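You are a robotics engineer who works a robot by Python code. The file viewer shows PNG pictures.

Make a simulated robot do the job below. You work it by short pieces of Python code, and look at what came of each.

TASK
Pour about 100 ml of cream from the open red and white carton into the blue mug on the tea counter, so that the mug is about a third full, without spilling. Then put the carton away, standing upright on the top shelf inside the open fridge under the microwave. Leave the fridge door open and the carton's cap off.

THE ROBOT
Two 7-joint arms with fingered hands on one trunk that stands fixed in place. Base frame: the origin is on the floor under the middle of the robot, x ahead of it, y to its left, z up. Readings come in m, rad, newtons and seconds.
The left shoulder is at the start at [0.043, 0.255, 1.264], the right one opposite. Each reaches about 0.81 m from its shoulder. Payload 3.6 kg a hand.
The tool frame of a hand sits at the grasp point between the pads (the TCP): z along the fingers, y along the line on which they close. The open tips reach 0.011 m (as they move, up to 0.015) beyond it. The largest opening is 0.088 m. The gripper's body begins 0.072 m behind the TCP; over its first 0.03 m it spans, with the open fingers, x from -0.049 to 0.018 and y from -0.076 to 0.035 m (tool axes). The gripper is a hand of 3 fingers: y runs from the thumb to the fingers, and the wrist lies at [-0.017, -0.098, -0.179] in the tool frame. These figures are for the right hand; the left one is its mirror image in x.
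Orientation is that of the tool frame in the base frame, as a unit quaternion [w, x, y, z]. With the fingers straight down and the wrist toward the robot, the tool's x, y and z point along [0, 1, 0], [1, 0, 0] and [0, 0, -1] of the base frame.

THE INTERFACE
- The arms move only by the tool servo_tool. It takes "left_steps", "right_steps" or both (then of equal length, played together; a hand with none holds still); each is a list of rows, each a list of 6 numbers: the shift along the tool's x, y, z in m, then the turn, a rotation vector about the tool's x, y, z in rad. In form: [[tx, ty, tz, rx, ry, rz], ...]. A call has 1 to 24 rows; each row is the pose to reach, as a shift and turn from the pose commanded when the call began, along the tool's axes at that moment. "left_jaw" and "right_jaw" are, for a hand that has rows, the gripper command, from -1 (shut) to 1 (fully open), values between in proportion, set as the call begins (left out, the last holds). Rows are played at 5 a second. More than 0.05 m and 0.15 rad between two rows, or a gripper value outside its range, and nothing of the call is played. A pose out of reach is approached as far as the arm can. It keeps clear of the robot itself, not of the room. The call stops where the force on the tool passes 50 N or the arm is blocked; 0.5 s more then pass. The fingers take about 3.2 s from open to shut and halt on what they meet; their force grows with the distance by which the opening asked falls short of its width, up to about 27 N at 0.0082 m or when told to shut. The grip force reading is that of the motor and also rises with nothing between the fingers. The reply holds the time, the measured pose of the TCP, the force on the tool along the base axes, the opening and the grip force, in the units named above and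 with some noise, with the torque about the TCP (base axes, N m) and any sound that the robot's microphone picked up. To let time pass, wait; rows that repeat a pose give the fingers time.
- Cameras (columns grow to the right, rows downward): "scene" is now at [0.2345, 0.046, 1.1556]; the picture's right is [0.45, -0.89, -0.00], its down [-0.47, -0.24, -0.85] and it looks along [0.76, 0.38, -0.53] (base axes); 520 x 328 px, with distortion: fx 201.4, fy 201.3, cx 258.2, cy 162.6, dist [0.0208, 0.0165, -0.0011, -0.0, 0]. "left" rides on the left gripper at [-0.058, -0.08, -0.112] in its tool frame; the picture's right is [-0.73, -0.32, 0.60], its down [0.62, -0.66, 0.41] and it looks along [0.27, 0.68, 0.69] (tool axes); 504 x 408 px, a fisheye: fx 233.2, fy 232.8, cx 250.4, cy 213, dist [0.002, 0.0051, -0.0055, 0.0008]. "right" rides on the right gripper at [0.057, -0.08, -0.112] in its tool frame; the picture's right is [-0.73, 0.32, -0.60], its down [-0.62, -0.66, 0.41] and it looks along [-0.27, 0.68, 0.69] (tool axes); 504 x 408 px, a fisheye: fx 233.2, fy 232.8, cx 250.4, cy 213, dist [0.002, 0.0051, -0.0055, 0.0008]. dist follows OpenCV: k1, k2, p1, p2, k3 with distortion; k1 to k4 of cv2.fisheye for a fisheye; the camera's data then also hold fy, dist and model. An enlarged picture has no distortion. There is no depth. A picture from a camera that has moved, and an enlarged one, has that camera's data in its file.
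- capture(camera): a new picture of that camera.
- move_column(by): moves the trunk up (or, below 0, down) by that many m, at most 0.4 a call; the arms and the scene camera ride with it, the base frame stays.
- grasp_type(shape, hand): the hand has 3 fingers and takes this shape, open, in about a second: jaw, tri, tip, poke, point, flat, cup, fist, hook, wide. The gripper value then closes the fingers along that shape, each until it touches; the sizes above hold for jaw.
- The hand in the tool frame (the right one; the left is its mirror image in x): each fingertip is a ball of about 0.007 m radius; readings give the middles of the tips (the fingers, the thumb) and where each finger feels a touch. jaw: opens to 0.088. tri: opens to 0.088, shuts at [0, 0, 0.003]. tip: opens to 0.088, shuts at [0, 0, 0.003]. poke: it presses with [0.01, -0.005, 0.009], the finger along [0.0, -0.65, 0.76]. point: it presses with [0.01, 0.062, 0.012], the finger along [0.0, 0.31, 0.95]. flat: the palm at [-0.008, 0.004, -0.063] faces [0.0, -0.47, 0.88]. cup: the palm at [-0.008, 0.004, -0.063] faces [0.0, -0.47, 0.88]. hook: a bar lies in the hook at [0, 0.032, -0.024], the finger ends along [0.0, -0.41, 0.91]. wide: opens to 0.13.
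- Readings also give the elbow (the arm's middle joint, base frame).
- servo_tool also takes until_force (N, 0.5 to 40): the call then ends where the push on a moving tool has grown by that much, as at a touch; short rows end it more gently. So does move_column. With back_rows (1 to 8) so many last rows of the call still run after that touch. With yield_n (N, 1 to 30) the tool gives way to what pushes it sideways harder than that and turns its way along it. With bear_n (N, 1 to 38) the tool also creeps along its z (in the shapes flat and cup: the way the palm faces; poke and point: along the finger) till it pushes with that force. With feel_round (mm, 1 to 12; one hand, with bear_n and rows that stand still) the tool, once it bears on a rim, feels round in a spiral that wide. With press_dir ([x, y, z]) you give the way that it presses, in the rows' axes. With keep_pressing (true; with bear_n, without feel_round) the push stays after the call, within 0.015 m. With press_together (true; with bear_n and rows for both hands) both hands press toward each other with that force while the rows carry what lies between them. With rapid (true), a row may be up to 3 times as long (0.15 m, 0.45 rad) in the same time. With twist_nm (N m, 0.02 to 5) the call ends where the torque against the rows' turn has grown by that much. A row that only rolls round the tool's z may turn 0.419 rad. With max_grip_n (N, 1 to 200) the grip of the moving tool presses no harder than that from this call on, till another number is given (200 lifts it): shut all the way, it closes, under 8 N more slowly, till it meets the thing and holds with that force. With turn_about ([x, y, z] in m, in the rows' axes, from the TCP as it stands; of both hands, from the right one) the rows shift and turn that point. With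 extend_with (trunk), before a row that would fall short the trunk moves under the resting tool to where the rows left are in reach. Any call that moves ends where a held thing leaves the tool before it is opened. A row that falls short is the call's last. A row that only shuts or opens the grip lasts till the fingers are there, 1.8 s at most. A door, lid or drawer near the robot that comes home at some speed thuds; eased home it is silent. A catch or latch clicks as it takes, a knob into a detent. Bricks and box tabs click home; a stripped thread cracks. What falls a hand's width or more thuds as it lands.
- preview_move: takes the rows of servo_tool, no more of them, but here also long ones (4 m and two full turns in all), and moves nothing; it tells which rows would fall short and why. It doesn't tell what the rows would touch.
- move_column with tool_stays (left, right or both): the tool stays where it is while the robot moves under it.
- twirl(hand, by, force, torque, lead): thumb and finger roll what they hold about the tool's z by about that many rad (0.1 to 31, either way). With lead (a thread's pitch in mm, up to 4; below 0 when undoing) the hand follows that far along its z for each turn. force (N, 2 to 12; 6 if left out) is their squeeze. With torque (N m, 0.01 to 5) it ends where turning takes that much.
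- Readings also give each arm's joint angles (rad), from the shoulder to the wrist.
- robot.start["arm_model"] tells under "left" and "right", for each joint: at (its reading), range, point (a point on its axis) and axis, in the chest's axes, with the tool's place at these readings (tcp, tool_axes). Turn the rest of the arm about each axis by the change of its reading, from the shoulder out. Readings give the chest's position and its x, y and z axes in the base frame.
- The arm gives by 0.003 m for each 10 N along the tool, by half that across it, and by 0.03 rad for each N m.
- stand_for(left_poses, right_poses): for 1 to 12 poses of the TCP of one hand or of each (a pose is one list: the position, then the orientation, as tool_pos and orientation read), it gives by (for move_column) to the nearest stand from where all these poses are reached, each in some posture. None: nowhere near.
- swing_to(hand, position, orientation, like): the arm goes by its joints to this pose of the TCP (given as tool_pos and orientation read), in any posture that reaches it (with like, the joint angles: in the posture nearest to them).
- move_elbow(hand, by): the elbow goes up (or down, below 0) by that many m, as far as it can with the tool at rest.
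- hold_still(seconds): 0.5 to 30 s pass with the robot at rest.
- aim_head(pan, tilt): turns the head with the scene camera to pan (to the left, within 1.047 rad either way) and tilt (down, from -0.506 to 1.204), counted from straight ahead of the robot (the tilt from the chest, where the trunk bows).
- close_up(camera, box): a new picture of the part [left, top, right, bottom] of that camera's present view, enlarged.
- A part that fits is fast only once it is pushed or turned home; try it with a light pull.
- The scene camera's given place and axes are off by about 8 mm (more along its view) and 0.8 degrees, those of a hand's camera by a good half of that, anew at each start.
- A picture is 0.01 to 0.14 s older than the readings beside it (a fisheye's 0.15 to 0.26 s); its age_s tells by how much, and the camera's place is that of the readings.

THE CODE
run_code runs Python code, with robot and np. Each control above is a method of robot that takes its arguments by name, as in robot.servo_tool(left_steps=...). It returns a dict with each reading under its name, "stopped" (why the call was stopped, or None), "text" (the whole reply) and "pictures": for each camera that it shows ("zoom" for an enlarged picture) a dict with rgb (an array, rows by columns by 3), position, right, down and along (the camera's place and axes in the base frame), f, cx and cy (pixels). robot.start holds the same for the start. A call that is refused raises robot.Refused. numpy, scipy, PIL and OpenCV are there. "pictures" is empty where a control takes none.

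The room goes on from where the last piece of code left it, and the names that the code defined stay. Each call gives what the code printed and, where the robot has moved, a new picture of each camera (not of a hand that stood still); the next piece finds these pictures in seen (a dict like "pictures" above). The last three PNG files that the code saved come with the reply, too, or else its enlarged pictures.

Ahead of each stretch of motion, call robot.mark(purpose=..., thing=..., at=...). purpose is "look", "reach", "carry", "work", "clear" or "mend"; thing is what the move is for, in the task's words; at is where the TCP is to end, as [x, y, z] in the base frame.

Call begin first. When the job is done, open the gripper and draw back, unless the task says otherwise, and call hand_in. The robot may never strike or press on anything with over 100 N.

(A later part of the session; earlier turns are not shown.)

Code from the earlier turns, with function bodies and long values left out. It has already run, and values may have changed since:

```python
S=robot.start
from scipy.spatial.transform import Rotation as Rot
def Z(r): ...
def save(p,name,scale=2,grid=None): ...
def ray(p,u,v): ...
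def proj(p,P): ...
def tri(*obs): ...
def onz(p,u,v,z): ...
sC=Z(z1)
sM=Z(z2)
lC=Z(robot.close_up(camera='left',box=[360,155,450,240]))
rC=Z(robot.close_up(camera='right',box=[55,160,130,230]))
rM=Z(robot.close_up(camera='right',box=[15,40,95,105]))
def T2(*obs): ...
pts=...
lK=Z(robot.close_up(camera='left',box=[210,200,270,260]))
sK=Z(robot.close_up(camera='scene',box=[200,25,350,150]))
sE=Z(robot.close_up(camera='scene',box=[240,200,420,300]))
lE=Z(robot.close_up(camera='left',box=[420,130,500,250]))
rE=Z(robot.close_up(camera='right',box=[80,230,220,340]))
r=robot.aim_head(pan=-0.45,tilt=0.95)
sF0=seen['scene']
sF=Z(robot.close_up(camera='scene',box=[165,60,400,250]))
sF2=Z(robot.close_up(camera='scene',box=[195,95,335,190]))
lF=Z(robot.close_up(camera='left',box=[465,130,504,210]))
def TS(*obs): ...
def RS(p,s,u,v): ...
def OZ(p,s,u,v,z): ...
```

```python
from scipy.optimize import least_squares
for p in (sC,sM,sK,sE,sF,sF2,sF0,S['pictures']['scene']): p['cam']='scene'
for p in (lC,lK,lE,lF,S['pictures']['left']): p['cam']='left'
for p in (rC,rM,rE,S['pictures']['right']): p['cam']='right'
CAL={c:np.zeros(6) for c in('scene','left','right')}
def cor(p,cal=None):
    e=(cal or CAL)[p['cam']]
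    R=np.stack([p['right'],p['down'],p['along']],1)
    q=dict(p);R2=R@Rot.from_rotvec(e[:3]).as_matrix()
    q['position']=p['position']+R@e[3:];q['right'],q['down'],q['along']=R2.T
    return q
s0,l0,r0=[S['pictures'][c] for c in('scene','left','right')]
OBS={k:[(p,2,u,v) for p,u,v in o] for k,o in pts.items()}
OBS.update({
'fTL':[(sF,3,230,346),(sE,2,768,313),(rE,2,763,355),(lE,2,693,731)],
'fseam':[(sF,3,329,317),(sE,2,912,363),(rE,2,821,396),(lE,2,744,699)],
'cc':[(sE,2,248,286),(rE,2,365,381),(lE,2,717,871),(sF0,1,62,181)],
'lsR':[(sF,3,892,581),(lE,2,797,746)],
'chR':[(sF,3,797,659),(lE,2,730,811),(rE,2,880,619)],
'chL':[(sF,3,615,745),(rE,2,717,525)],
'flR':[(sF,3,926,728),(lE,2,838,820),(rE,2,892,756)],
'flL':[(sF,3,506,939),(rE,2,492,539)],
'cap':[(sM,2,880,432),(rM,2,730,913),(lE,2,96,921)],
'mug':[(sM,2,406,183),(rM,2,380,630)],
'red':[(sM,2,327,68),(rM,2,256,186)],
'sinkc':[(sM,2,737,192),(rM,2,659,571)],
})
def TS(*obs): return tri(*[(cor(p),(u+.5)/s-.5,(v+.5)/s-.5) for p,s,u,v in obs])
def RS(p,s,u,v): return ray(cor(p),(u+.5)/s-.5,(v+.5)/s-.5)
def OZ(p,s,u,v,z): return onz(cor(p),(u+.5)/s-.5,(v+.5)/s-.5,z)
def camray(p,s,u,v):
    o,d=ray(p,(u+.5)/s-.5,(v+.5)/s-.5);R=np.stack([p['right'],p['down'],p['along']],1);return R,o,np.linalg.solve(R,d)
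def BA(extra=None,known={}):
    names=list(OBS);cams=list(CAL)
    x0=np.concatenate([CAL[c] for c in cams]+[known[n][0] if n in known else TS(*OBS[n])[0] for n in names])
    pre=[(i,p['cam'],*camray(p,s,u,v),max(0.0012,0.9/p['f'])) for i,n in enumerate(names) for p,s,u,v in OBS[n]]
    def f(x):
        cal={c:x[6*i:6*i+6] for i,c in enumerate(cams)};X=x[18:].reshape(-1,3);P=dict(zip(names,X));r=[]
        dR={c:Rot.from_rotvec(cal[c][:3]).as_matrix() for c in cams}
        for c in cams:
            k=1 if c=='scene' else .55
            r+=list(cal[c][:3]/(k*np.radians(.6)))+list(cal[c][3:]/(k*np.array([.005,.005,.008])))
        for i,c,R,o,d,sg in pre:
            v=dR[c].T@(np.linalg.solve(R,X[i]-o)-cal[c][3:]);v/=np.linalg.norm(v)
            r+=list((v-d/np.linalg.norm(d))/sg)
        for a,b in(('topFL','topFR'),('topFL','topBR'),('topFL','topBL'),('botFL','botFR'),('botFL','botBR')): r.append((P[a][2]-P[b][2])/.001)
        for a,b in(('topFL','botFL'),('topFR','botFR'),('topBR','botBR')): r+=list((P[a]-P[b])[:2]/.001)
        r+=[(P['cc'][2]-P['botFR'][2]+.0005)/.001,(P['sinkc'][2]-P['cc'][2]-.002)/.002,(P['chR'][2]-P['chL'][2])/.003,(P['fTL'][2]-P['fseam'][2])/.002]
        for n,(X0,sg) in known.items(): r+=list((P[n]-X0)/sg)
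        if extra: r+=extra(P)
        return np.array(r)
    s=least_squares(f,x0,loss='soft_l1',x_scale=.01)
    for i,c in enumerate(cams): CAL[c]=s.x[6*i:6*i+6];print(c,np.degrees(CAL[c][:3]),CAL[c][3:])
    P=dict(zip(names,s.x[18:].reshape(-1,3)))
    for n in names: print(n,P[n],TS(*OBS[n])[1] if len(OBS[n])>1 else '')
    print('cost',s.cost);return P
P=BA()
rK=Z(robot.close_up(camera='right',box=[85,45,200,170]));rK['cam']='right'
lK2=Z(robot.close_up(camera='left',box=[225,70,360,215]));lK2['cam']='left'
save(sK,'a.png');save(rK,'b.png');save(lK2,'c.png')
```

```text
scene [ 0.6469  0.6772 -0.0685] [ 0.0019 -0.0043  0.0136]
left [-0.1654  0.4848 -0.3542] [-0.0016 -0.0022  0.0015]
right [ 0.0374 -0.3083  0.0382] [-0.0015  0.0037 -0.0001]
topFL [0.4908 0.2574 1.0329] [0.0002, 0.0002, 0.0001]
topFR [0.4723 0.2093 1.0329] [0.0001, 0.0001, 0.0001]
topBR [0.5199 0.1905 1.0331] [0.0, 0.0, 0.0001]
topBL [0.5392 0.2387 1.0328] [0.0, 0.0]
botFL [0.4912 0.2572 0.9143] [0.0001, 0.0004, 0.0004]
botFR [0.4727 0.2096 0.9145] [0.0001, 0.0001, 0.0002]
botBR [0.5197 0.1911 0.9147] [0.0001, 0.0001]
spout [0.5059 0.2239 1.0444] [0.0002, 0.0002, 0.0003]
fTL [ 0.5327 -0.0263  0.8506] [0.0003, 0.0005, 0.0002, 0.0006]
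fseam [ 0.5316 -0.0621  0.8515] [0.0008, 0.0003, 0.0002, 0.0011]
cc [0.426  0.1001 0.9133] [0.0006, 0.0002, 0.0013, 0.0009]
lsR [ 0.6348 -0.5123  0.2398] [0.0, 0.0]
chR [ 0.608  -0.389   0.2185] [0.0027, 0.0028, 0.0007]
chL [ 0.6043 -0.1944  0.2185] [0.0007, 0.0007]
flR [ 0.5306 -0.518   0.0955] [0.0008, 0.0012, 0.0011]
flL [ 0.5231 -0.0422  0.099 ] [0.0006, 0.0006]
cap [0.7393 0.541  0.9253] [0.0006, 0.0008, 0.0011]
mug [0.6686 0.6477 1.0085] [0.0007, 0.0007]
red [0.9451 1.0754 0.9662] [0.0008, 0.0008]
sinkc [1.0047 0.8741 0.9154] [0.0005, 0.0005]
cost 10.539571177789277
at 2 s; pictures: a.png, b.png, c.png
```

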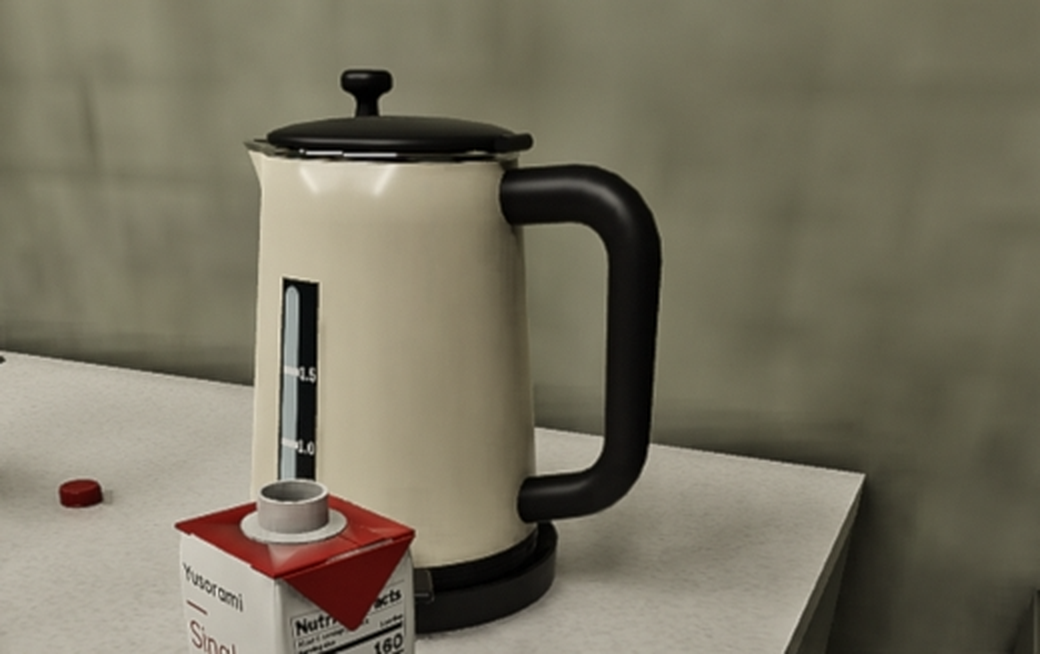

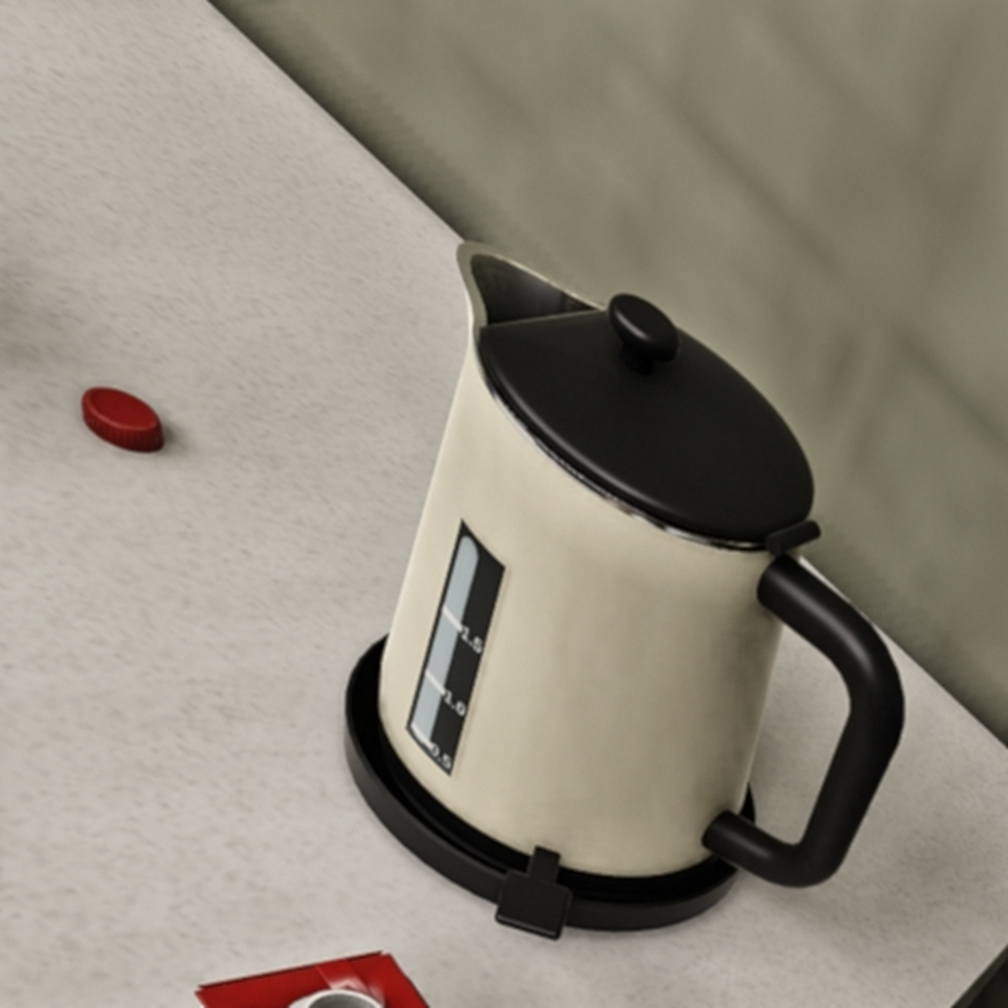

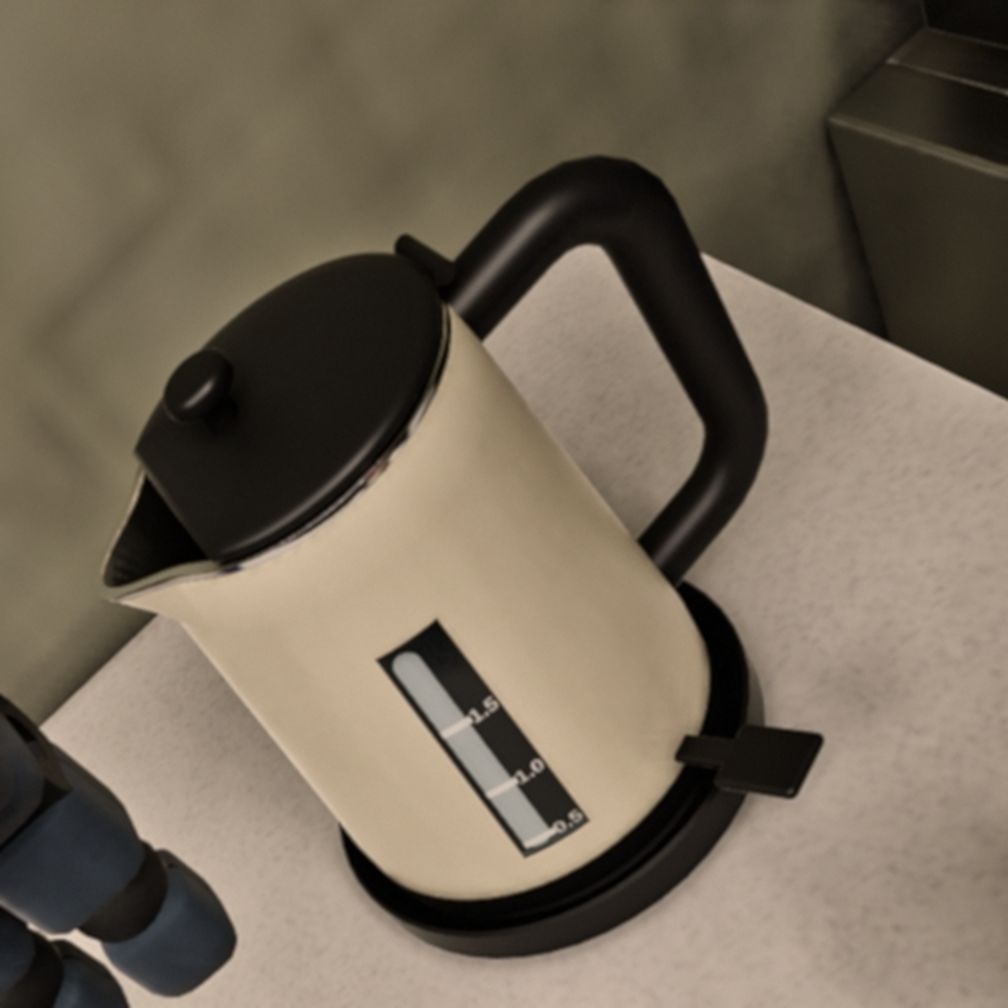

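```python
OBS.update({'kwTL':[(sK,2,281,278),(rK,2,463,519),(lK2,2,376,660)],'kwTR':[(sK,2,319,282),(rK,2,505,568),(lK2,2,437,619)],
'kknob':[(sK,2,366,79),(rK,2,643,327),(lK2,2,198,386)],'kspout':[(sK,2,247,143),(rK,2,462,245),(lK2,2,105,592)],
'ksw':[(rK,2,561,938),(lK2,2,824,734)],'kwBL':[(rK,2,406,730),(lK2,2,525,857)]})
P=BA()
def vline(p,s,u,v,xy):
    o,d=RS(p,s,u,v);t=((np.array(xy)-o[:2])@d[:2])/(d[:2]@d[:2]);return o+t*d
def OX(p,s,u,v,x):
    o,d=RS(p,s,u,v);return o+d*(x-o[0])/d[0]
tsR=vline(sF,3,968,381,P['lsR'][:2]);print('top shelf R',tsR)
zs=tsR[2]
print('shelf front L',OZ(sF2,3,247,815,zs),'R',OZ(sF2,3,1328,405,zs))
print('blue tub front',OZ(sF2,3,590,345,zs),'other',OZ(sF2,3,848,198,zs))
print('opening TL',OX(sF,3,375,385,.53),'TR',OX(sF,3,1232,113,.53),'fridge TR',OX(sF,3,1335,15,.53))
print('door top hinge',OZ(sF0,1,398,77,.85),'door top end',OZ(sF0,1,519,121,.85))
print('door bottom',OZ(sF0,1,315,212,.09),OZ(sF0,1,405,300,.09))
def Rside(psi,pitch=0,roll=0):
    # left hand, index up: z heading psi, pitched down by pitch
    R0=np.array([[0,0,1],[0,1,0],[-1,0,0.]])
    return Rot.from_euler('z',psi,degrees=True).as_matrix()@Rot.from_euler('x',-roll,degrees=True).as_matrix()@Rot.from_euler('y',pitch,degrees=True).as_matrix()@R0
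def Q(R):
    q=Rot.from_matrix(R).as_quat();return [float(x) for x in(q[3],*q[:3])]
def RQ(q): return Rot.from_quat([*q[1:],q[0]]).as_matrix()
def pose(p,R): return [float(x) for x in p]+Q(R)
for nm,ps in [('grasp',pose([.506,.224,.985],Rside(-21.3,10))),('pour',pose([.67,.57,1.05],Rside(0,10,85)))]+[(f'shelf {psi} {y}',pose([.68,y,zs+.07],Rside(psi,10))) for psi in(-30,-45,-60) for y in(-.15,-.22)]:
    print(nm,robot.stand_for(left_poses=[ps])['text'])
```

```text
scene [ 0.6593  0.6727 -0.0718] [ 0.0019 -0.0042  0.0137]
left [-0.2088  0.4993 -0.3932] [-0.0015 -0.0022  0.0018]
right [ 0.0554 -0.2955  0.0645] [-0.0015  0.0039 -0.0005]
topFL [0.4909 0.2575 1.0329] [0.0002, 0.0002, 0.0001]
topFR [0.4724 0.2095 1.0328] [0.0001, 0.0001, 0.0001]
topBR [0.52   0.1906 1.033 ] [0.0, 0.0, 0.0001]
topBL [0.5392 0.2389 1.0327] [0.0001, 0.0001]
botFL [0.4912 0.2573 0.9143] [0.0001, 0.0004, 0.0003]
botFR [0.4727 0.2097 0.9144] [0.0001, 0.0001, 0.0002]
botBR [0.5198 0.1912 0.9146] [0.0001, 0.0001]
spout [0.506  0.224  1.0443] [0.0002, 0.0002, 0.0003]
fTL [ 0.5328 -0.0262  0.8505] [0.0003, 0.0005, 0.0003, 0.0006]
fseam [ 0.5317 -0.062   0.8514] [0.0008, 0.0003, 0.0002, 0.0012]
cc [0.426  0.1001 0.9132] [0.0006, 0.0003, 0.0012, 0.0009]
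lsR [ 0.635  -0.5122  0.2398] [0.0001, 0.0001]
chR [ 0.6083 -0.389   0.2183] [0.0026, 0.0028, 0.0006]
chL [ 0.6046 -0.1943  0.2184] [0.0007, 0.0007]
flR [ 0.5307 -0.5176  0.0962] [0.0009, 0.0013, 0.0011]
flL [ 0.5236 -0.0421  0.0977] [0.0006, 0.0006]
cap [0.7393 0.5412 0.9253] [0.0006, 0.0008, 0.0008]
mug [0.6691 0.6487 1.0083] [0.0007, 0.0007]
red [0.9467 1.0779 0.9659] [0.0008, 0.0008]
sinkc [1.0056 0.8752 0.9153] [0.0005, 0.0005]
kwTL [0.6807 0.3399 1.0718] [0.0006, 0.0005, 0.0001]
kwTR [0.676 0.318 1.072] [0.0004, 0.0004, 0.0004]
kknob [0.7404 0.3285 1.1482] [0.0005, 0.0003, 0.0004]
kspout [0.7355 0.392  1.1228] [0.0008, 0.001, 0.0008]
ksw [0.6406 0.2429 0.9514] [0.0002, 0.0002]
kwBL [0.6699 0.344  0.9635] [0.0004, 0.0004]
cost 13.188304432312552
top shelf R [ 0.6318 -0.515   0.525 ]
shelf front L [ 0.6314 -0.0744  0.525 ] R [ 0.6306 -0.5139  0.525 ]
blue tub front [ 0.784  -0.2681  0.525 ] other [ 0.8172 -0.4022  0.525 ]
opening TL [ 0.53   -0.07    0.8142] TR [ 0.53   -0.5158  0.8116] fridge TR [ 0.53   -0.5574  0.8526]
door top hinge [ 0.4756 -0.523   0.85  ] door top end [ 0.2768 -0.5871  0.85  ]
door bottom [ 0.4658 -0.5088  0.09  ] [-0.0044 -0.6161  0.09  ]
grasp by: 0.0
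pour by: -0.2
shelf -30 -0.15 by: -0.4
shelf -30 -0.22 by: None
shelf -45 -0.15 by: None
shelf -45 -0.22 by: -0.4
shelf -60 -0.15 by: None
shelf -60 -0.22 by: None
at 2 s; pictures: scene
```

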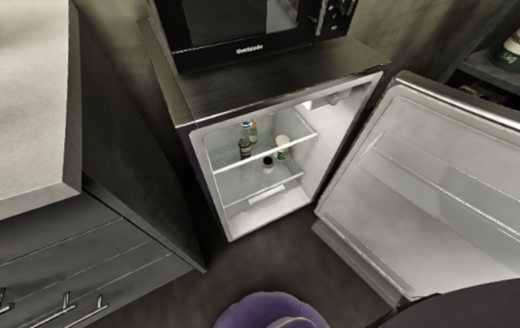

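```python
AM=S['arm_model']
def fk(hand,q,chest=None):
    m=AM[hand];R=np.eye(3);t=np.zeros(3);pts=[]
    for i in range(7):
        p=np.array(m['point'][i]);a=np.array(m['axis'][i]);a=a/np.linalg.norm(a)
        pts.append(R@p+t)
        th=q[i]-m['at'][i];K=np.array([[0,-a[2],a[1]],[a[2],0,-a[0]],[-a[1],a[0],0]])
        Ri=np.eye(3)+np.sin(th)*K+(1-np.cos(th))*K@K
        t=t+R@(p-Ri@p);R=R@Ri
    cp,cR=chest or CH
    return cR@(R@np.array(m['tcp'])+t)+cp, cR@R@np.array(m['tool_axes']).T, np.array(pts)@cR.T+cp
CH=(np.array(S['chest position']),np.array(S['chest axes']).T)
print(fk('left',S['left_joint angles']))
def ik(hand,p,R,q0,chest=None,w=0.003):
    lo,hi=np.array(AM[hand]['range']).T;q0=np.clip(q0,lo+1e-3,hi-1e-3)
    def f(q):
        a,B,_=fk(hand,q,chest)
        return np.concatenate([a-p,.3*Rot.from_matrix(B@R.T).as_rotvec(),w*(q-q0)])
    s=least_squares(f,q0,bounds=(lo,hi),max_nfev=60);return s.x,np.linalg.norm(s.fun[:6])
import time
t0=time.time()
for psi in(-10,-25,-40,-55):
  for pit in (10,25):
    print('L',psi,pit,[robot.stand_for(left_poses=[pose([.68,y,.595],Rside(psi,pit))])['by'] for y in(-.13,-.18,-.23,-.28)],round(time.time()-t0))
```

```text
(array([0.4304, 0.3947, 1.2317]), array([[ 0.0003,  0.9999,  0.001 ],
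       [ 1.    , -0.0003,  0.0008],
       [ 0.0008,  0.001 , -0.9999]]), array([[0.0431, 0.1866, 1.2644],
       [0.0431, 0.2547, 1.2645],
       [0.0812, 0.3344, 1.2335],
       [0.1906, 0.5186, 1.1822],
       [0.2495, 0.4987, 1.2561],
       [0.3324, 0.4113, 1.4106],
       [0.3655, 0.4114, 1.3667]]))
L -10 10 [None, None, None, None] 1
L -10 25 [None, None, None, None] 1
L -25 10 [-0.4, None, None, None] 2
L -25 25 [-0.4, None, None, None] 2
L -40 10 [None, None, None, None] 3
L -40 25 [-0.4, -0.4, None, None] 3
L -55 10 [None, None, -0.4, None] 4
L -55 25 [-0.4, None, -0.4, None] 5
at 2 s; pictures: scene
```

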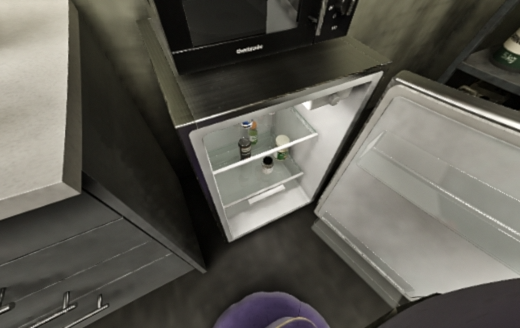

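```python
def RsideR(psi,pitch=0,roll=0):
    # right hand, index up
    R0=np.array([[0,0,1],[0,-1,0],[1,0,0.]])
    return Rot.from_euler('z',psi,degrees=True).as_matrix()@Rot.from_euler('x',roll,degrees=True).as_matrix()@Rot.from_euler('y',pitch,degrees=True).as_matrix()@R0
for psi in(0,15,30):
  for pit in (0,15,30):
    print('R',psi,pit,[robot.stand_for(right_poses=[pose([.69,y,.595],RsideR(psi,pit))])['by'] for y in(-.2,-.28,-.36)])
# reach limit of the left wrist along several directions
W=np.array([.017,-.098,-.179])
def lim(start,d,R):
    out=[]
    for s in np.arange(0,.5,.02):
        w=np.array(start)+s*np.array(d)
        out.append((round(float(s),2),robot.stand_for(left_poses=[pose(w-R@W,R)])['by']))
    return out
print(lim([.45,.255,.9],[1,0,0],Rside(-30,0)))
print(lim([.35,.255,.6],[1,0,0],Rside(-30,20)))
```

```text
R 0 0 [-0.4, -0.4, -0.4]
R 0 15 [-0.4, -0.4, -0.4]
R 0 30 [-0.4, -0.3, -0.3]
R 15 0 [-0.4, -0.4, -0.4]
R 15 15 [-0.4, -0.3, -0.3]
R 15 30 [-0.3, -0.3, -0.3]
R 30 0 [-0.4, -0.4, -0.4]
R 30 15 [-0.3, -0.3, -0.4]
R 30 30 [-0.3, -0.3, -0.3]
[(0.0, -0.1), (0.02, -0.1), (0.04, -0.2), (0.06, -0.2), (0.08, -0.2), (0.1, -0.2), (0.12, -0.3), (0.14, -0.3), (0.16, -0.3), (0.18, -0.3), (0.2, -0.4), (0.22, -0.4), (0.24, -0.4), (0.26, -0.4), (0.28, -0.4), (0.3, -0.4), (0.32, None), (0.34, None), (0.36, None), (0.38, None), (0.4, None), (0.42, None), (0.44, None), (0.46, None), (0.48, None)]
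[(0.0, -0.3), (0.02, -0.3), (0.04, -0.3), (0.06, -0.3), (0.08, -0.3), (0.1, -0.3), (0.12, -0.3), (0.14, -0.4), (0.16, -0.4), (0.18, -0.4), (0.2, -0.4), (0.22, -0.4), (0.24, -0.4), (0.26, -0.4), (0.28, -0.4), (0.3, -0.4), (0.32, -0.4), (0.34, -0.4), (0.36, None), (0.38, None), (0.4, None), (0.42, None), (0.44, None), (0.46, None), (0.48, None)]
at 2 s; pictures: scene
```

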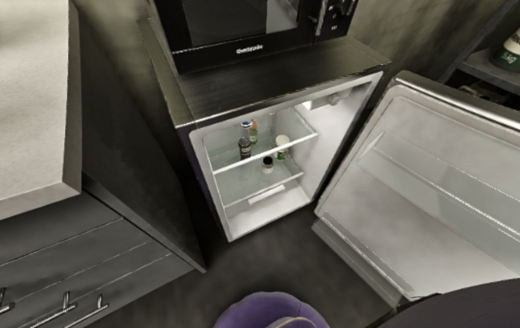

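```python
from scipy.spatial.transform import Slerp
CMD={h:(np.array(S[h+'_tool_pos']),RQ(S[h+'_orientation'])) for h in('left','right')}
def rows_from(h,poses,base=None):
    p0,R0=base or CMD[h];out=[];prev=np.zeros(3)
    for p,R in poses:
        rv=Rot.from_matrix(R0.T@R).as_rotvec();n=np.linalg.norm(rv)
        if n>1e-6:
            alt=rv*(1-2*np.pi/n)
            if np.linalg.norm(alt-prev)<np.linalg.norm(rv-prev): rv=alt
        prev=rv;out.append([float(x) for x in(*(R0.T@(np.array(p)-p0)),*rv)])
    return out
def prev(h,poses): return robot.preview_move(**{h+'_steps':rows_from(h,poses)})['text']
top=np.array([P[k] for k in('topFL','topFR','topBR','topBL')]);C0=top.mean(0)
e1=(top[2]-top[1]+top[3]-top[0])/2;e2=(top[0]-top[1]+top[3]-top[2])/2
print(C0,np.linalg.norm(e1),np.linalg.norm(e2),np.degrees(np.arctan2(e1[1],e1[0])),np.degrees(np.arctan2(e2[1],e2[0]))-90)
ZC=.914;MUG=P['mug'].copy()
def track(h,poses,q,chest=None,n=6,start=None):
    p0,R0=start or CMD[h]
    for p,R in poses:
        sl=Slerp([0,1],Rot.from_matrix([R0,R]))
        for t in np.linspace(0,1,n+1)[1:]: q,e=ik(h,p0+(np.array(p)-p0)*t,sl(t).as_matrix(),q,chest)
        pt=fk(h,q,chest)[2];print(np.round(q,2),round(e,4),'elb',np.round(pt[3],3),'wr',np.round(pt[5],3));p0,R0=np.array(p),R
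    return q
G=np.array([C0[0],C0[1],ZC+.06]);RG=Rside(-21.3,10)
for psi in(-15,0,15):
    d=np.array([-np.sin(np.radians(psi)),np.cos(np.radians(psi)),0])
    pp=MUG-.078*d;pp[2]=1.045
    seq=[(G-.08*RG[:,2]+[0,0,.03],RG),(G,RG),(G+[0,.02,.06],RG),(np.array([.56,.45,1.04]),Rside(psi,10)),(pp,Rside(psi,10,30)),(pp,Rside(psi,10,70)),(pp,Rside(psi,10,85)),(pp,Rside(psi,10,100))]
    print(psi,prev('left',seq));track('left',seq,np.array(S['left_joint angles']))
```

```text
[0.5056 0.2241 1.0328] 0.05153626555205222 0.05169938669775834 -21.32380965957549 -21.383638305797575
-15 left hand would fall short: row 1, 2 (row 1: joint 4 at its end (1 is at the shoulder); short by 0.126 m and 0.873 rad; another posture of the arm reaches the last pose; with extend_with the robot looks for a place from which the rows are in reach)
left fingertips at the last pose, as now bent (base frame): [[0.652, 0.572, 0.995], [0.643, 0.555, 0.999], [0.65, 0.581, 1.097]]
[-0.34 -0.4   0.11  2.3  -0.14 -0.4   1.28] 0.0001 elb [-0.041  0.136  0.987] wr [0.23  0.227 1.032]
[-0.12 -0.4   0.12  1.96 -0.47 -0.28  1.57] 0.0 elb [0.021 0.136 0.975] wr [0.303 0.198 0.989]
[-0.07 -0.32  0.07  2.14 -0.4  -0.52  1.53] 0.0 elb [0.032 0.159 0.966] wr [0.303 0.218 1.049]
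[ 0.16  0.16  0.35  1.85 -0.02 -0.57  1.6 ] 0.0 elb [0.102 0.315 0.963] wr [0.362 0.402 1.055]
[ 0.61  0.47  0.36  1.2   0.5  -0.78  1.59] 0.0 elb [0.21  0.405 1.046] wr [0.456 0.545 1.107]
[ 0.84  0.52  0.45  0.92  0.69 -1.21  1.82] 0.0 elb [0.248 0.422 1.096] wr [0.471 0.601 1.142]
[ 0.97  0.57  0.48  0.7   0.74 -1.31  1.88] 0.0 elb [0.261 0.433 1.128] wr [0.478 0.625 1.144]
[ 1.24  0.67  0.48  0.2   0.76 -1.29  1.84] 0.0022 elb [0.271 0.459 1.199] wr [0.482 0.648 1.139]
0 left hand would fall short: row 1, 2 (row 1: joint 4 at its end (1 is at the shoulder); short by 0.126 m and 0.873 rad; another posture of the arm reaches the last pose; with extend_with the robot looks for a place from which the rows are in reach)
left fingertips at the last pose, as now bent (base frame): [[0.672, 0.571, 0.995], [0.669, 0.552, 0.999], [0.668, 0.579, 1.097]]
[-0.34 -0.4   0.11  2.3  -0.14 -0.4   1.28] 0.0001 elb [-0.041  0.136  0.987] wr [0.23  0.227 1.032]
[-0.12 -0.4   0.12  1.96 -0.47 -0.28  1.57] 0.0 elb [0.021 0.136 0.975] wr [0.303 0.198 0.989]
[-0.07 -0.32  0.07  2.14 -0.4  -0.52  1.53] 0.0 elb [0.032 0.159 0.966] wr [0.303 0.218 1.049]
[ 0.3  -0.17  0.48  1.84 -0.48 -0.54  1.65] 0.0 elb [0.141 0.214 0.97 ] wr [0.381 0.352 1.055]
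[ 0.77  0.18  0.61  1.18 -0.09 -0.74  1.72] 0.0 elb [0.261 0.326 1.05 ] wr [0.49  0.493 1.107]
[ 0.96  0.23  0.81  1.04  0.12 -1.15  1.9 ] 0.0 elb [0.29  0.347 1.095] wr [0.49  0.551 1.142]
[ 1.04  0.28  0.89  0.92  0.19 -1.25  1.98] 0.0 elb [0.296 0.364 1.115] wr [0.49  0.577 1.144]
[ 1.11  0.36  0.98  0.75  0.24 -1.32  2.07] 0.0 elb [0.297 0.386 1.137] wr [0.49  0.602 1.139]
15 left hand would fall short: row 1, 2 (row 1: joint 4 at its end (1 is at the shoulder); short by 0.126 m and 0.873 rad; another posture of the arm reaches the last pose; with extend_with the robot looks for a place from which the rows are in reach)
left fingertips at the last pose, as now bent (base frame): [[0.692, 0.575, 0.995], [0.694, 0.555, 0.999], [0.686, 0.582, 1.097]]
[-0.34 -0.4   0.11  2.3  -0.14 -0.4   1.28] 0.0001 elb [-0.041  0.136  0.987] wr [0.23  0.227 1.032]
[-0.12 -0.4   0.12  1.96 -0.47 -0.28  1.57] 0.0 elb [0.021 0.136 0.975] wr [0.303 0.198 0.989]
[-0.07 -0.32  0.07  2.14 -0.4  -0.52  1.53] 0.0 elb [0.032 0.159 0.966] wr [0.303 0.218 1.049]
[ 0.44 -0.38  0.58  1.76 -1.14 -0.5   2.05] 0.0 elb [0.175 0.154 0.999] wr [0.412 0.309 1.055]
[ 0.95  0.04  0.76  1.   -0.76 -0.6   2.14] 0.0 elb [0.299 0.288 1.087] wr [0.536 0.452 1.107]
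[ 1.09  0.08  0.98  1.   -0.29 -0.93  2.08] 0.0 elb [0.316 0.305 1.119] wr [0.521 0.508 1.142]
[ 1.14  0.12  1.08  0.95 -0.18 -1.04  2.12] 0.0 elb [0.32  0.319 1.133] wr [0.515 0.533 1.144]
[ 1.19  0.18  1.19  0.87 -0.08 -1.12  2.18] 0.0 elb [0.321 0.337 1.145] wr [0.508 0.557 1.139]
at 2 s; pictures: scene
```

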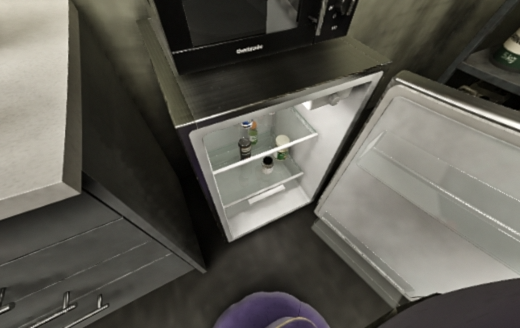

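```python
q0=np.array(S['left_joint angles'])
PG=G-.07*RG[:,2]+np.array([0,0,.025])
for seed in([0,.2,-.6,2,.5,-.5,1.3],[.2,.6,-.8,2,1,-.8,1],[.5,.9,-.8,2,1.2,-1,.8]):
    for nm,p in(('pre',PG),('G',G)):
        q,e=ik('left',p,RG,np.array(seed));pt=fk('left',q)[2];print(nm,np.round(q,2),round(e,4),pt[3],pt[5])
qpre,_=ik('left',PG,RG,np.array([.2,.6,-.8,2,1,-.8,1]))
path=[]
for t in np.linspace(0,1,13)[1:]:
    p,R,pt=fk('left',q0+(qpre-q0)*t);path.append((p,Rot.from_matrix(R).as_matrix()));print(round(t,2),p,R[:,2],pt[5])
print(prev('left',path+[(G,RG)]))
```

```text
pre [-0.31 -0.4   0.11  2.26 -0.17 -0.38  1.3 ] 0.0001 [-0.0339  0.1358  0.985 ] [0.239  0.2232 1.0257]
G [-0.12 -0.4   0.12  1.96 -0.47 -0.28  1.56] 0.0002 [0.0209 0.1359 0.9754] [0.3032 0.1983 0.9886]
pre [-0.31 -0.4   0.11  2.26 -0.17 -0.38  1.3 ] 0.0002 [-0.0339  0.1358  0.985 ] [0.239  0.2233 1.0257]
G [-0.12 -0.4   0.12  1.96 -0.47 -0.28  1.56] 0.0004 [0.0209 0.136  0.9754] [0.3032 0.1984 0.9887]
pre [-0.31 -0.4   0.11  2.26 -0.17 -0.38  1.3 ] 0.0003 [-0.0339  0.1358  0.985 ] [0.239  0.2234 1.0257]
G [-0.12 -0.4   0.12  1.96 -0.46 -0.28  1.56] 0.0005 [0.0209 0.136  0.9753] [0.3032 0.1985 0.9887]
0.08 [0.4647 0.3577 1.204 ] [ 0.0812 -0.1219 -0.9892] [0.3526 0.3945 1.3711]
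0.17 [0.4911 0.3216 1.1783] [ 0.1563 -0.2517 -0.955 ] [0.3662 0.3774 1.3305]
0.25 [0.5102 0.2886 1.1554] [ 0.2287 -0.3788 -0.8967] [0.3736 0.3602 1.2898]
0.33 [0.5229 0.2604 1.1353] [ 0.3014 -0.4926 -0.8163] [0.375  0.3431 1.2499]
0.42 [0.53   0.2383 1.1175] [ 0.3773 -0.5839 -0.7187] [0.371  0.3262 1.2115]
0.5 [0.532  0.2233 1.1013] [ 0.4581 -0.6453 -0.6113] [0.3619 0.3097 1.1753]
0.58 [0.5291 0.2153 1.086 ] [ 0.5436 -0.6722 -0.5026] [0.3486 0.2937 1.1419]
0.67 [0.5214 0.2139 1.0708] [ 0.6314 -0.6636 -0.4012] [0.3315 0.2782 1.1115]
0.75 [0.5088 0.2182 1.0555] [ 0.7174 -0.6217 -0.3143] [0.3114 0.2634 1.0846]
0.83 [0.4911 0.2266 1.04  ] [ 0.7967 -0.5516 -0.2466] [0.2889 0.2493 1.0613]
0.92 [0.4684 0.2375 1.025 ] [ 0.8645 -0.461  -0.1999] [0.2645 0.2359 1.0417]
1.0 [0.4414 0.2493 1.0112] [ 0.9173 -0.3583 -0.1736] [0.239  0.2233 1.0257]
every row is in reach
left fingertips at the last pose, as now bent (base frame): [[0.528, 0.27, 0.985], [0.524, 0.271, 0.965], [0.487, 0.176, 0.975]]
at 2 s; pictures: scene
```

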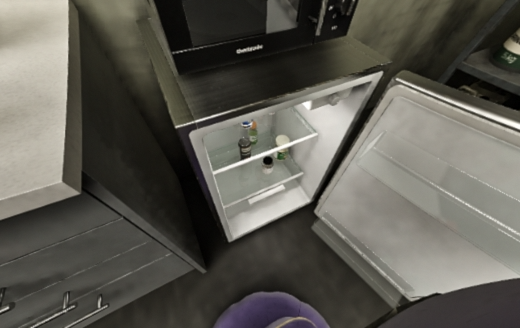

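```python
def bez(Ps,t):
    Ps=[np.array(p,float) for p in Ps]
    while len(Ps)>1: Ps=[a+(b-a)*t for a,b in zip(Ps[:-1],Ps[1:])]
    return Ps[0]
def sler(R0,R1,t): return Slerp([0,1],Rot.from_matrix([R0,R1]))(float(np.clip(t,0,1))).as_matrix()
def sm(t): t=np.clip(t,0,1);return t*t*(3-2*t)
# rough sphere model of the open left hand (tool frame): x,y,z,r
HL=np.array([[x,y,z,r] for x in(-.01,.01) for y,z,r in((.051,.003,.009),(.052,-.02,.011),(.045,-.045,.012),(.03,-.07,.014))]+[[0,-.052,.001,.009],[0,-.05,-.03,.012],[0,-.05,-.06,.016],[0,-.05,-.09,.025],[.035,.02,-.06,.016],[.035,.03,-.03,.014],[.015,-.01,-.1,.035],[.017,-.055,-.135,.04],[.017,-.098,-.179,.05],[-.058,-.08,-.112,.03]])
def dbox(X,c,half,yaw=0):
    R=Rot.from_euler('z',yaw,degrees=True).as_matrix();d=np.abs((X-c)@R)-half
    return np.linalg.norm(np.maximum(d,0),axis=1)+np.minimum(d.max(1),0)
def clr(p,R,H=HL,c=None,yaw=-21.3):
    X=H[:,:3]@R.T+p;c=C0 if c is None else c
    return (dbox(X,np.array([c[0],c[1],ZC+.065]),np.array([.028,.028,.066]),yaw)-H[:,3]).min()
p0,R0=CMD['left'];SH=np.array([.043,.255,1.264])
PG=G-.06*RG[:,2]+np.array([0,0,.02])
path=[]
for t in np.linspace(0,1,17)[1:]:
    p=bez([p0,[.50,.39,1.13],[.44,.30,1.03],PG],t);R=sler(R0,RG,t);path.append((p,R));w=p+R@W
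    print(round(t,2),p,w,round(np.linalg.norm(w-SH),3),round(clr(p,R),3),round(((HL[:,:3]@R.T+p)[:,2]-HL[:,3]).min()-ZC,3))
print(prev('left',path+[(G,RG)]))
q=track('left',path+[(G,RG)],q0,n=2)
```

```text
0.06 [0.4452 0.3938 1.2104] [0.3371 0.4183 1.3826] 0.357 0.2 0.284
0.12 [0.4534 0.39   1.192 ] [0.3349 0.4202 1.3562] 0.348 0.188 0.263
0.19 [0.4593 0.3845 1.1737] [0.3305 0.4192 1.3291] 0.337 0.175 0.243
0.25 [0.4631 0.3776 1.1557] [0.3242 0.4154 1.3014] 0.326 0.154 0.223
0.31 [0.4651 0.3694 1.1382] [0.3165 0.4089 1.2735] 0.314 0.134 0.205
0.38 [0.4655 0.3601 1.1212] [0.3078 0.4    1.2455] 0.302 0.114 0.187
0.44 [0.4648 0.3499 1.1048] [0.2984 0.3887 1.2177] 0.292 0.096 0.17
0.5 [0.4631 0.3389 1.0892] [0.2889 0.3753 1.1904] 0.283 0.081 0.154
0.56 [0.4608 0.3274 1.0744] [0.2795 0.36   1.1638] 0.277 0.069 0.139
0.62 [0.4581 0.3155 1.0606] [0.2706 0.343  1.1382] 0.275 0.061 0.126
0.69 [0.4553 0.3034 1.0479] [0.2626 0.3245 1.1138] 0.275 0.056 0.114
0.75 [0.4528 0.2912 1.0364] [0.2559 0.3048 1.0908] 0.279 0.05 0.097
0.81 [0.4508 0.2792 1.0262] [0.2507 0.2841 1.0696] 0.286 0.044 0.082
0.88 [0.4495 0.2674 1.0174] [0.2475 0.2628 1.0504] 0.296 0.037 0.069
0.94 [0.4494 0.2562 1.0101] [0.2465 0.2411 1.0334] 0.308 0.032 0.057
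1.0 [0.4506 0.2456 1.0044] [0.248  0.2194 1.0188] 0.322 0.026 0.047
every row is in reach
left fingertips at the last pose, as now bent (base frame): [[0.528, 0.27, 0.985], [0.524, 0.271, 0.965], [0.487, 0.176, 0.975]]
[ 0.81  1.   -0.03  2.07  1.09 -1.85  0.55] 0.0 elb [0.18  0.517 1.161] wr [0.337 0.418 1.383]
[ 0.68  0.97  0.05  2.11  1.04 -1.77  0.61] 0.0 elb [0.169 0.513 1.138] wr [0.335 0.42  1.356]
[ 0.55  0.92  0.13  2.15  0.97 -1.69  0.68] 0.0 elb [0.157 0.505 1.114] wr [0.331 0.419 1.329]
[ 0.44  0.85  0.19  2.2   0.89 -1.62  0.74] 0.0 elb [0.145 0.493 1.088] wr [0.324 0.415 1.301]
[ 0.34  0.78  0.23  2.24  0.8  -1.56  0.8 ] 0.0 elb [0.131 0.478 1.063] wr [0.317 0.409 1.274]
[ 0.25  0.69  0.26  2.29  0.71 -1.48  0.85] 0.0 elb [0.115 0.459 1.038] wr [0.308 0.4   1.246]
[ 0.17  0.6   0.27  2.33  0.61 -1.41  0.9 ] 0.0 elb [0.098 0.436 1.015] wr [0.299 0.389 1.218]
[ 0.09  0.49  0.27  2.36  0.51 -1.32  0.95] 0.0 elb [0.079 0.409 0.994] wr [0.289 0.375 1.191]
[ 0.02  0.38  0.26  2.38  0.4  -1.23  0.99] 0.0 elb [0.06  0.378 0.977] wr [0.28  0.36  1.164]
[-0.05  0.27  0.24  2.39  0.3  -1.12  1.02] 0.0 elb [0.04  0.343 0.964] wr [0.271 0.343 1.138]
[-0.1   0.15  0.22  2.39  0.21 -1.01  1.05] 0.0 elb [0.021 0.306 0.956] wr [0.263 0.324 1.114]
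[-0.16  0.02  0.19  2.38  0.12 -0.88  1.08] 0.0 elb [0.004 0.267 0.954] wr [0.256 0.305 1.091]
[-0.2  -0.1   0.17  2.35  0.05 -0.75  1.11] 0.0 elb [-0.009  0.228  0.957] wr [0.251 0.284 1.07 ]
[-0.24 -0.22  0.15  2.31 -0.01 -0.61  1.13] 0.0 elb [-0.019  0.19   0.964] wr [0.248 0.263 1.051]
[-0.26 -0.34  0.14  2.27 -0.06 -0.48  1.16] 0.0 elb [-0.023  0.155  0.975] wr [0.247 0.241 1.034]
[-0.28 -0.4   0.11  2.21 -0.21 -0.36  1.33] 0.0 elb [-0.027  0.136  0.983] wr [0.248 0.22  1.019]
[-0.12 -0.4   0.12  1.96 -0.47 -0.28  1.57] 0.0001 elb [0.021 0.136 0.975] wr [0.303 0.198 0.989]
at 2 s; pictures: scene
```

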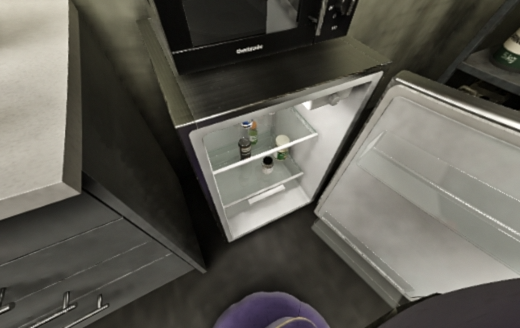

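```python
for psi in (0,10):
    d=np.array([-np.sin(np.radians(psi)),np.cos(np.radians(psi)),0]);pp=MUG-.078*d;pp[2]=1.045
    seq=path[1::2]+[(G,RG),(G+[0,.02,.05],RG),(np.array([.56,.45,1.04]),Rside(psi/2,10)),(pp,Rside(psi,10,30)),(pp,Rside(psi,10,70)),(pp,Rside(psi,10,85)),(pp,Rside(psi,10,100))]
    print(prev('left',seq))
LAST=S
def upd(r):
    global LAST,CH
    LAST=r;CH=(np.array(r['chest position']),np.array(r['chest axes']).T);return r
def meas(h,r=None): r=r or LAST;return np.array(r[h+'_tool_pos']),RQ(r[h+'_orientation'])
def show(h,r=None):
    r=r or LAST;p,R=meas(h,r)
    print('t',r['time_s'],'stop',r['stopped'],'pos',p,'err',p-CMD[h][0],np.degrees(Rot.from_matrix(R@CMD[h][1].T).as_rotvec()).round(2),'F',r[h+'_wrist_force'],'T',r[h+'_wrist_torque'],'gap',r[h+'_finger_gap'],r[h+'_gripper_force'],'q',r[h+'_joint angles'],'elb',r[h+'_elbow'],'chest',r['chest position'])
def go(h,poses,jaw=None,**kw):
    a={h+'_steps':rows_from(h,poses)}
    if jaw is not None: a[h+'_jaw']=jaw
    r=upd(robot.servo_tool(**a,**kw))
    CMD[h]=(np.array(poses[-1][0]),poses[-1][1]);show(h)
    if r['stopped']: CMD[h]=meas(h)
    return r
def cap(c):
    p=robot.capture(camera=c)['pictures'][c];p['cam']=c;return p
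def zoom(c,box):
    p=Z(robot.close_up(camera=c,box=[int(round(b)) for b in box]));p['cam']=c;return p
def zat(c,X,half):
    p=cap(c);u,v=proj(cor(p),X)[0];H,Wd=p['rgb'].shape[:2]
    hv=half*(.63 if c=='scene' else 1)
    return zoom(c,[max(0,u-half),max(0,v-hv),min(Wd,u+half),min(H,v+hv)])
robot.mark(purpose='reach',thing='red and white carton',at=[float(x) for x in G])
upd(robot.aim_head(pan=.68,tilt=.5))
r=go('left',path,jaw=1)
```

```text
every row is in reach
left fingertips at the last pose, as now bent (base frame): [[0.672, 0.571, 0.995], [0.669, 0.552, 0.999], [0.668, 0.579, 1.097]]
every row is in reach
left fingertips at the last pose, as now bent (base frame): [[0.685, 0.573, 0.995], [0.685, 0.554, 0.999], [0.68, 0.581, 1.097]]
t 7.8 stop None pos [0.4494 0.2458 1.0032] err [-0.0012  0.0002 -0.0012] [ 0.11 -0.12  0.36] F [-0.7, 0.5, 0.0] T [-0.03, -0.01, 0.01] gap 0.0875 0.1 q [-0.009, 0.649, -0.66, 2.22, -0.909, -1.183, 2.822] elb [0.0485, 0.429, 1.003] chest [0.0264, 0.0014, 1.2655]
at 8 s; pictures: scene, left
```

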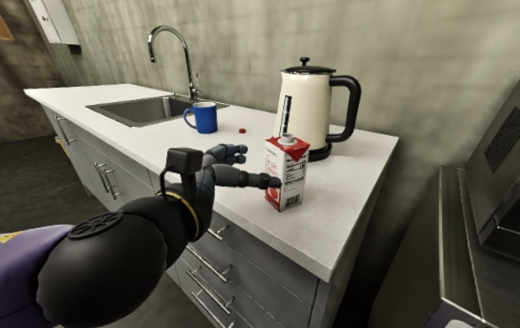

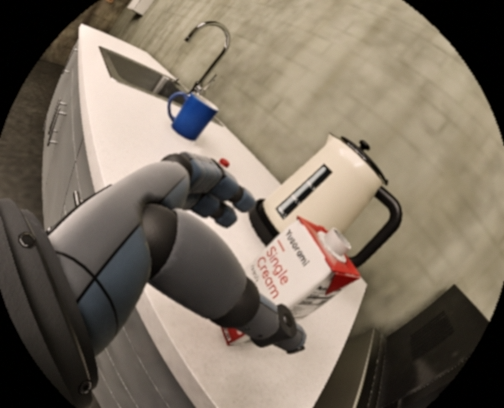

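```python
lC2=zat('left',G+[0,0,.015],75);lM2=zat('left',MUG-[0,0,.04],55);sH=zat('scene',PG+[.02,0,0],65)
r=upd(robot.hold_still(seconds=2));print(r['text']);TARE=r
save(lC2,'a.png');save(lM2,'b.png');save(sH,'c.png',3)
```

```text
time_s: 9.8
left_tool_pos: [0.4498, 0.2456, 1.0034]
left_orientation: [0.633, 0.14, 0.753, -0.116]
left_wrist_force: [-0.3, -0.9, 0.3]
left_mean force: [-0.13, 0.0, 0.17]
left_wrist_torque: [0.02, 0.04, -0.02]
left_finger_gap: 0.0875
left_gripper_force: 0.1
left_shape: jaw
left_fingertips: [[-0.0099, 0.0513, 0.003], [0.0098, 0.0512, 0.0032], [0.0004, -0.0511, 0.0008]]
left_joint angles: [-0.005, 0.649, -0.66, 2.22, -0.908, -1.183, 2.82]
left_elbow: [0.0473, 0.4272, 1.0047]
right_tool_pos: [0.4129, 0.0192, 1.2999]
right_orientation: [0.0, 0.708, 0.706, -0.001]
right_wrist_force: [-0.8, -0.6, 0.0]
right_mean force: [0.06, 0.13, -0.01]
right_wrist_torque: [0.0, -0.03, -0.02]
right_finger_gap: 0.0874
right_gripper_force: 0.2
right_shape: jaw
right_fingertips: [[0.0105, 0.0517, 0.0033], [-0.0104, 0.0507, 0.0031], [0.0, -0.0508, 0.0006]]
right_joint angles: [1.899, 0.098, -1.124, 1.747, 1.236, -2.014, 1.487]
right_elbow: [0.3417, -0.2589, 1.359]
trunk travel left (down, up): [-0.407, 0.351]
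chest position: [0.0264, 0.0016, 1.2655]
chest axes: [[0.9981, 0.0, -0.062], [0.0, 1.0, -0.0008], [0.062, 0.0008, 0.9981]]
head pan, tilt: [0.682, 0.499]
at 10 s; pictures: scene, a.png, b.png, c.png
```

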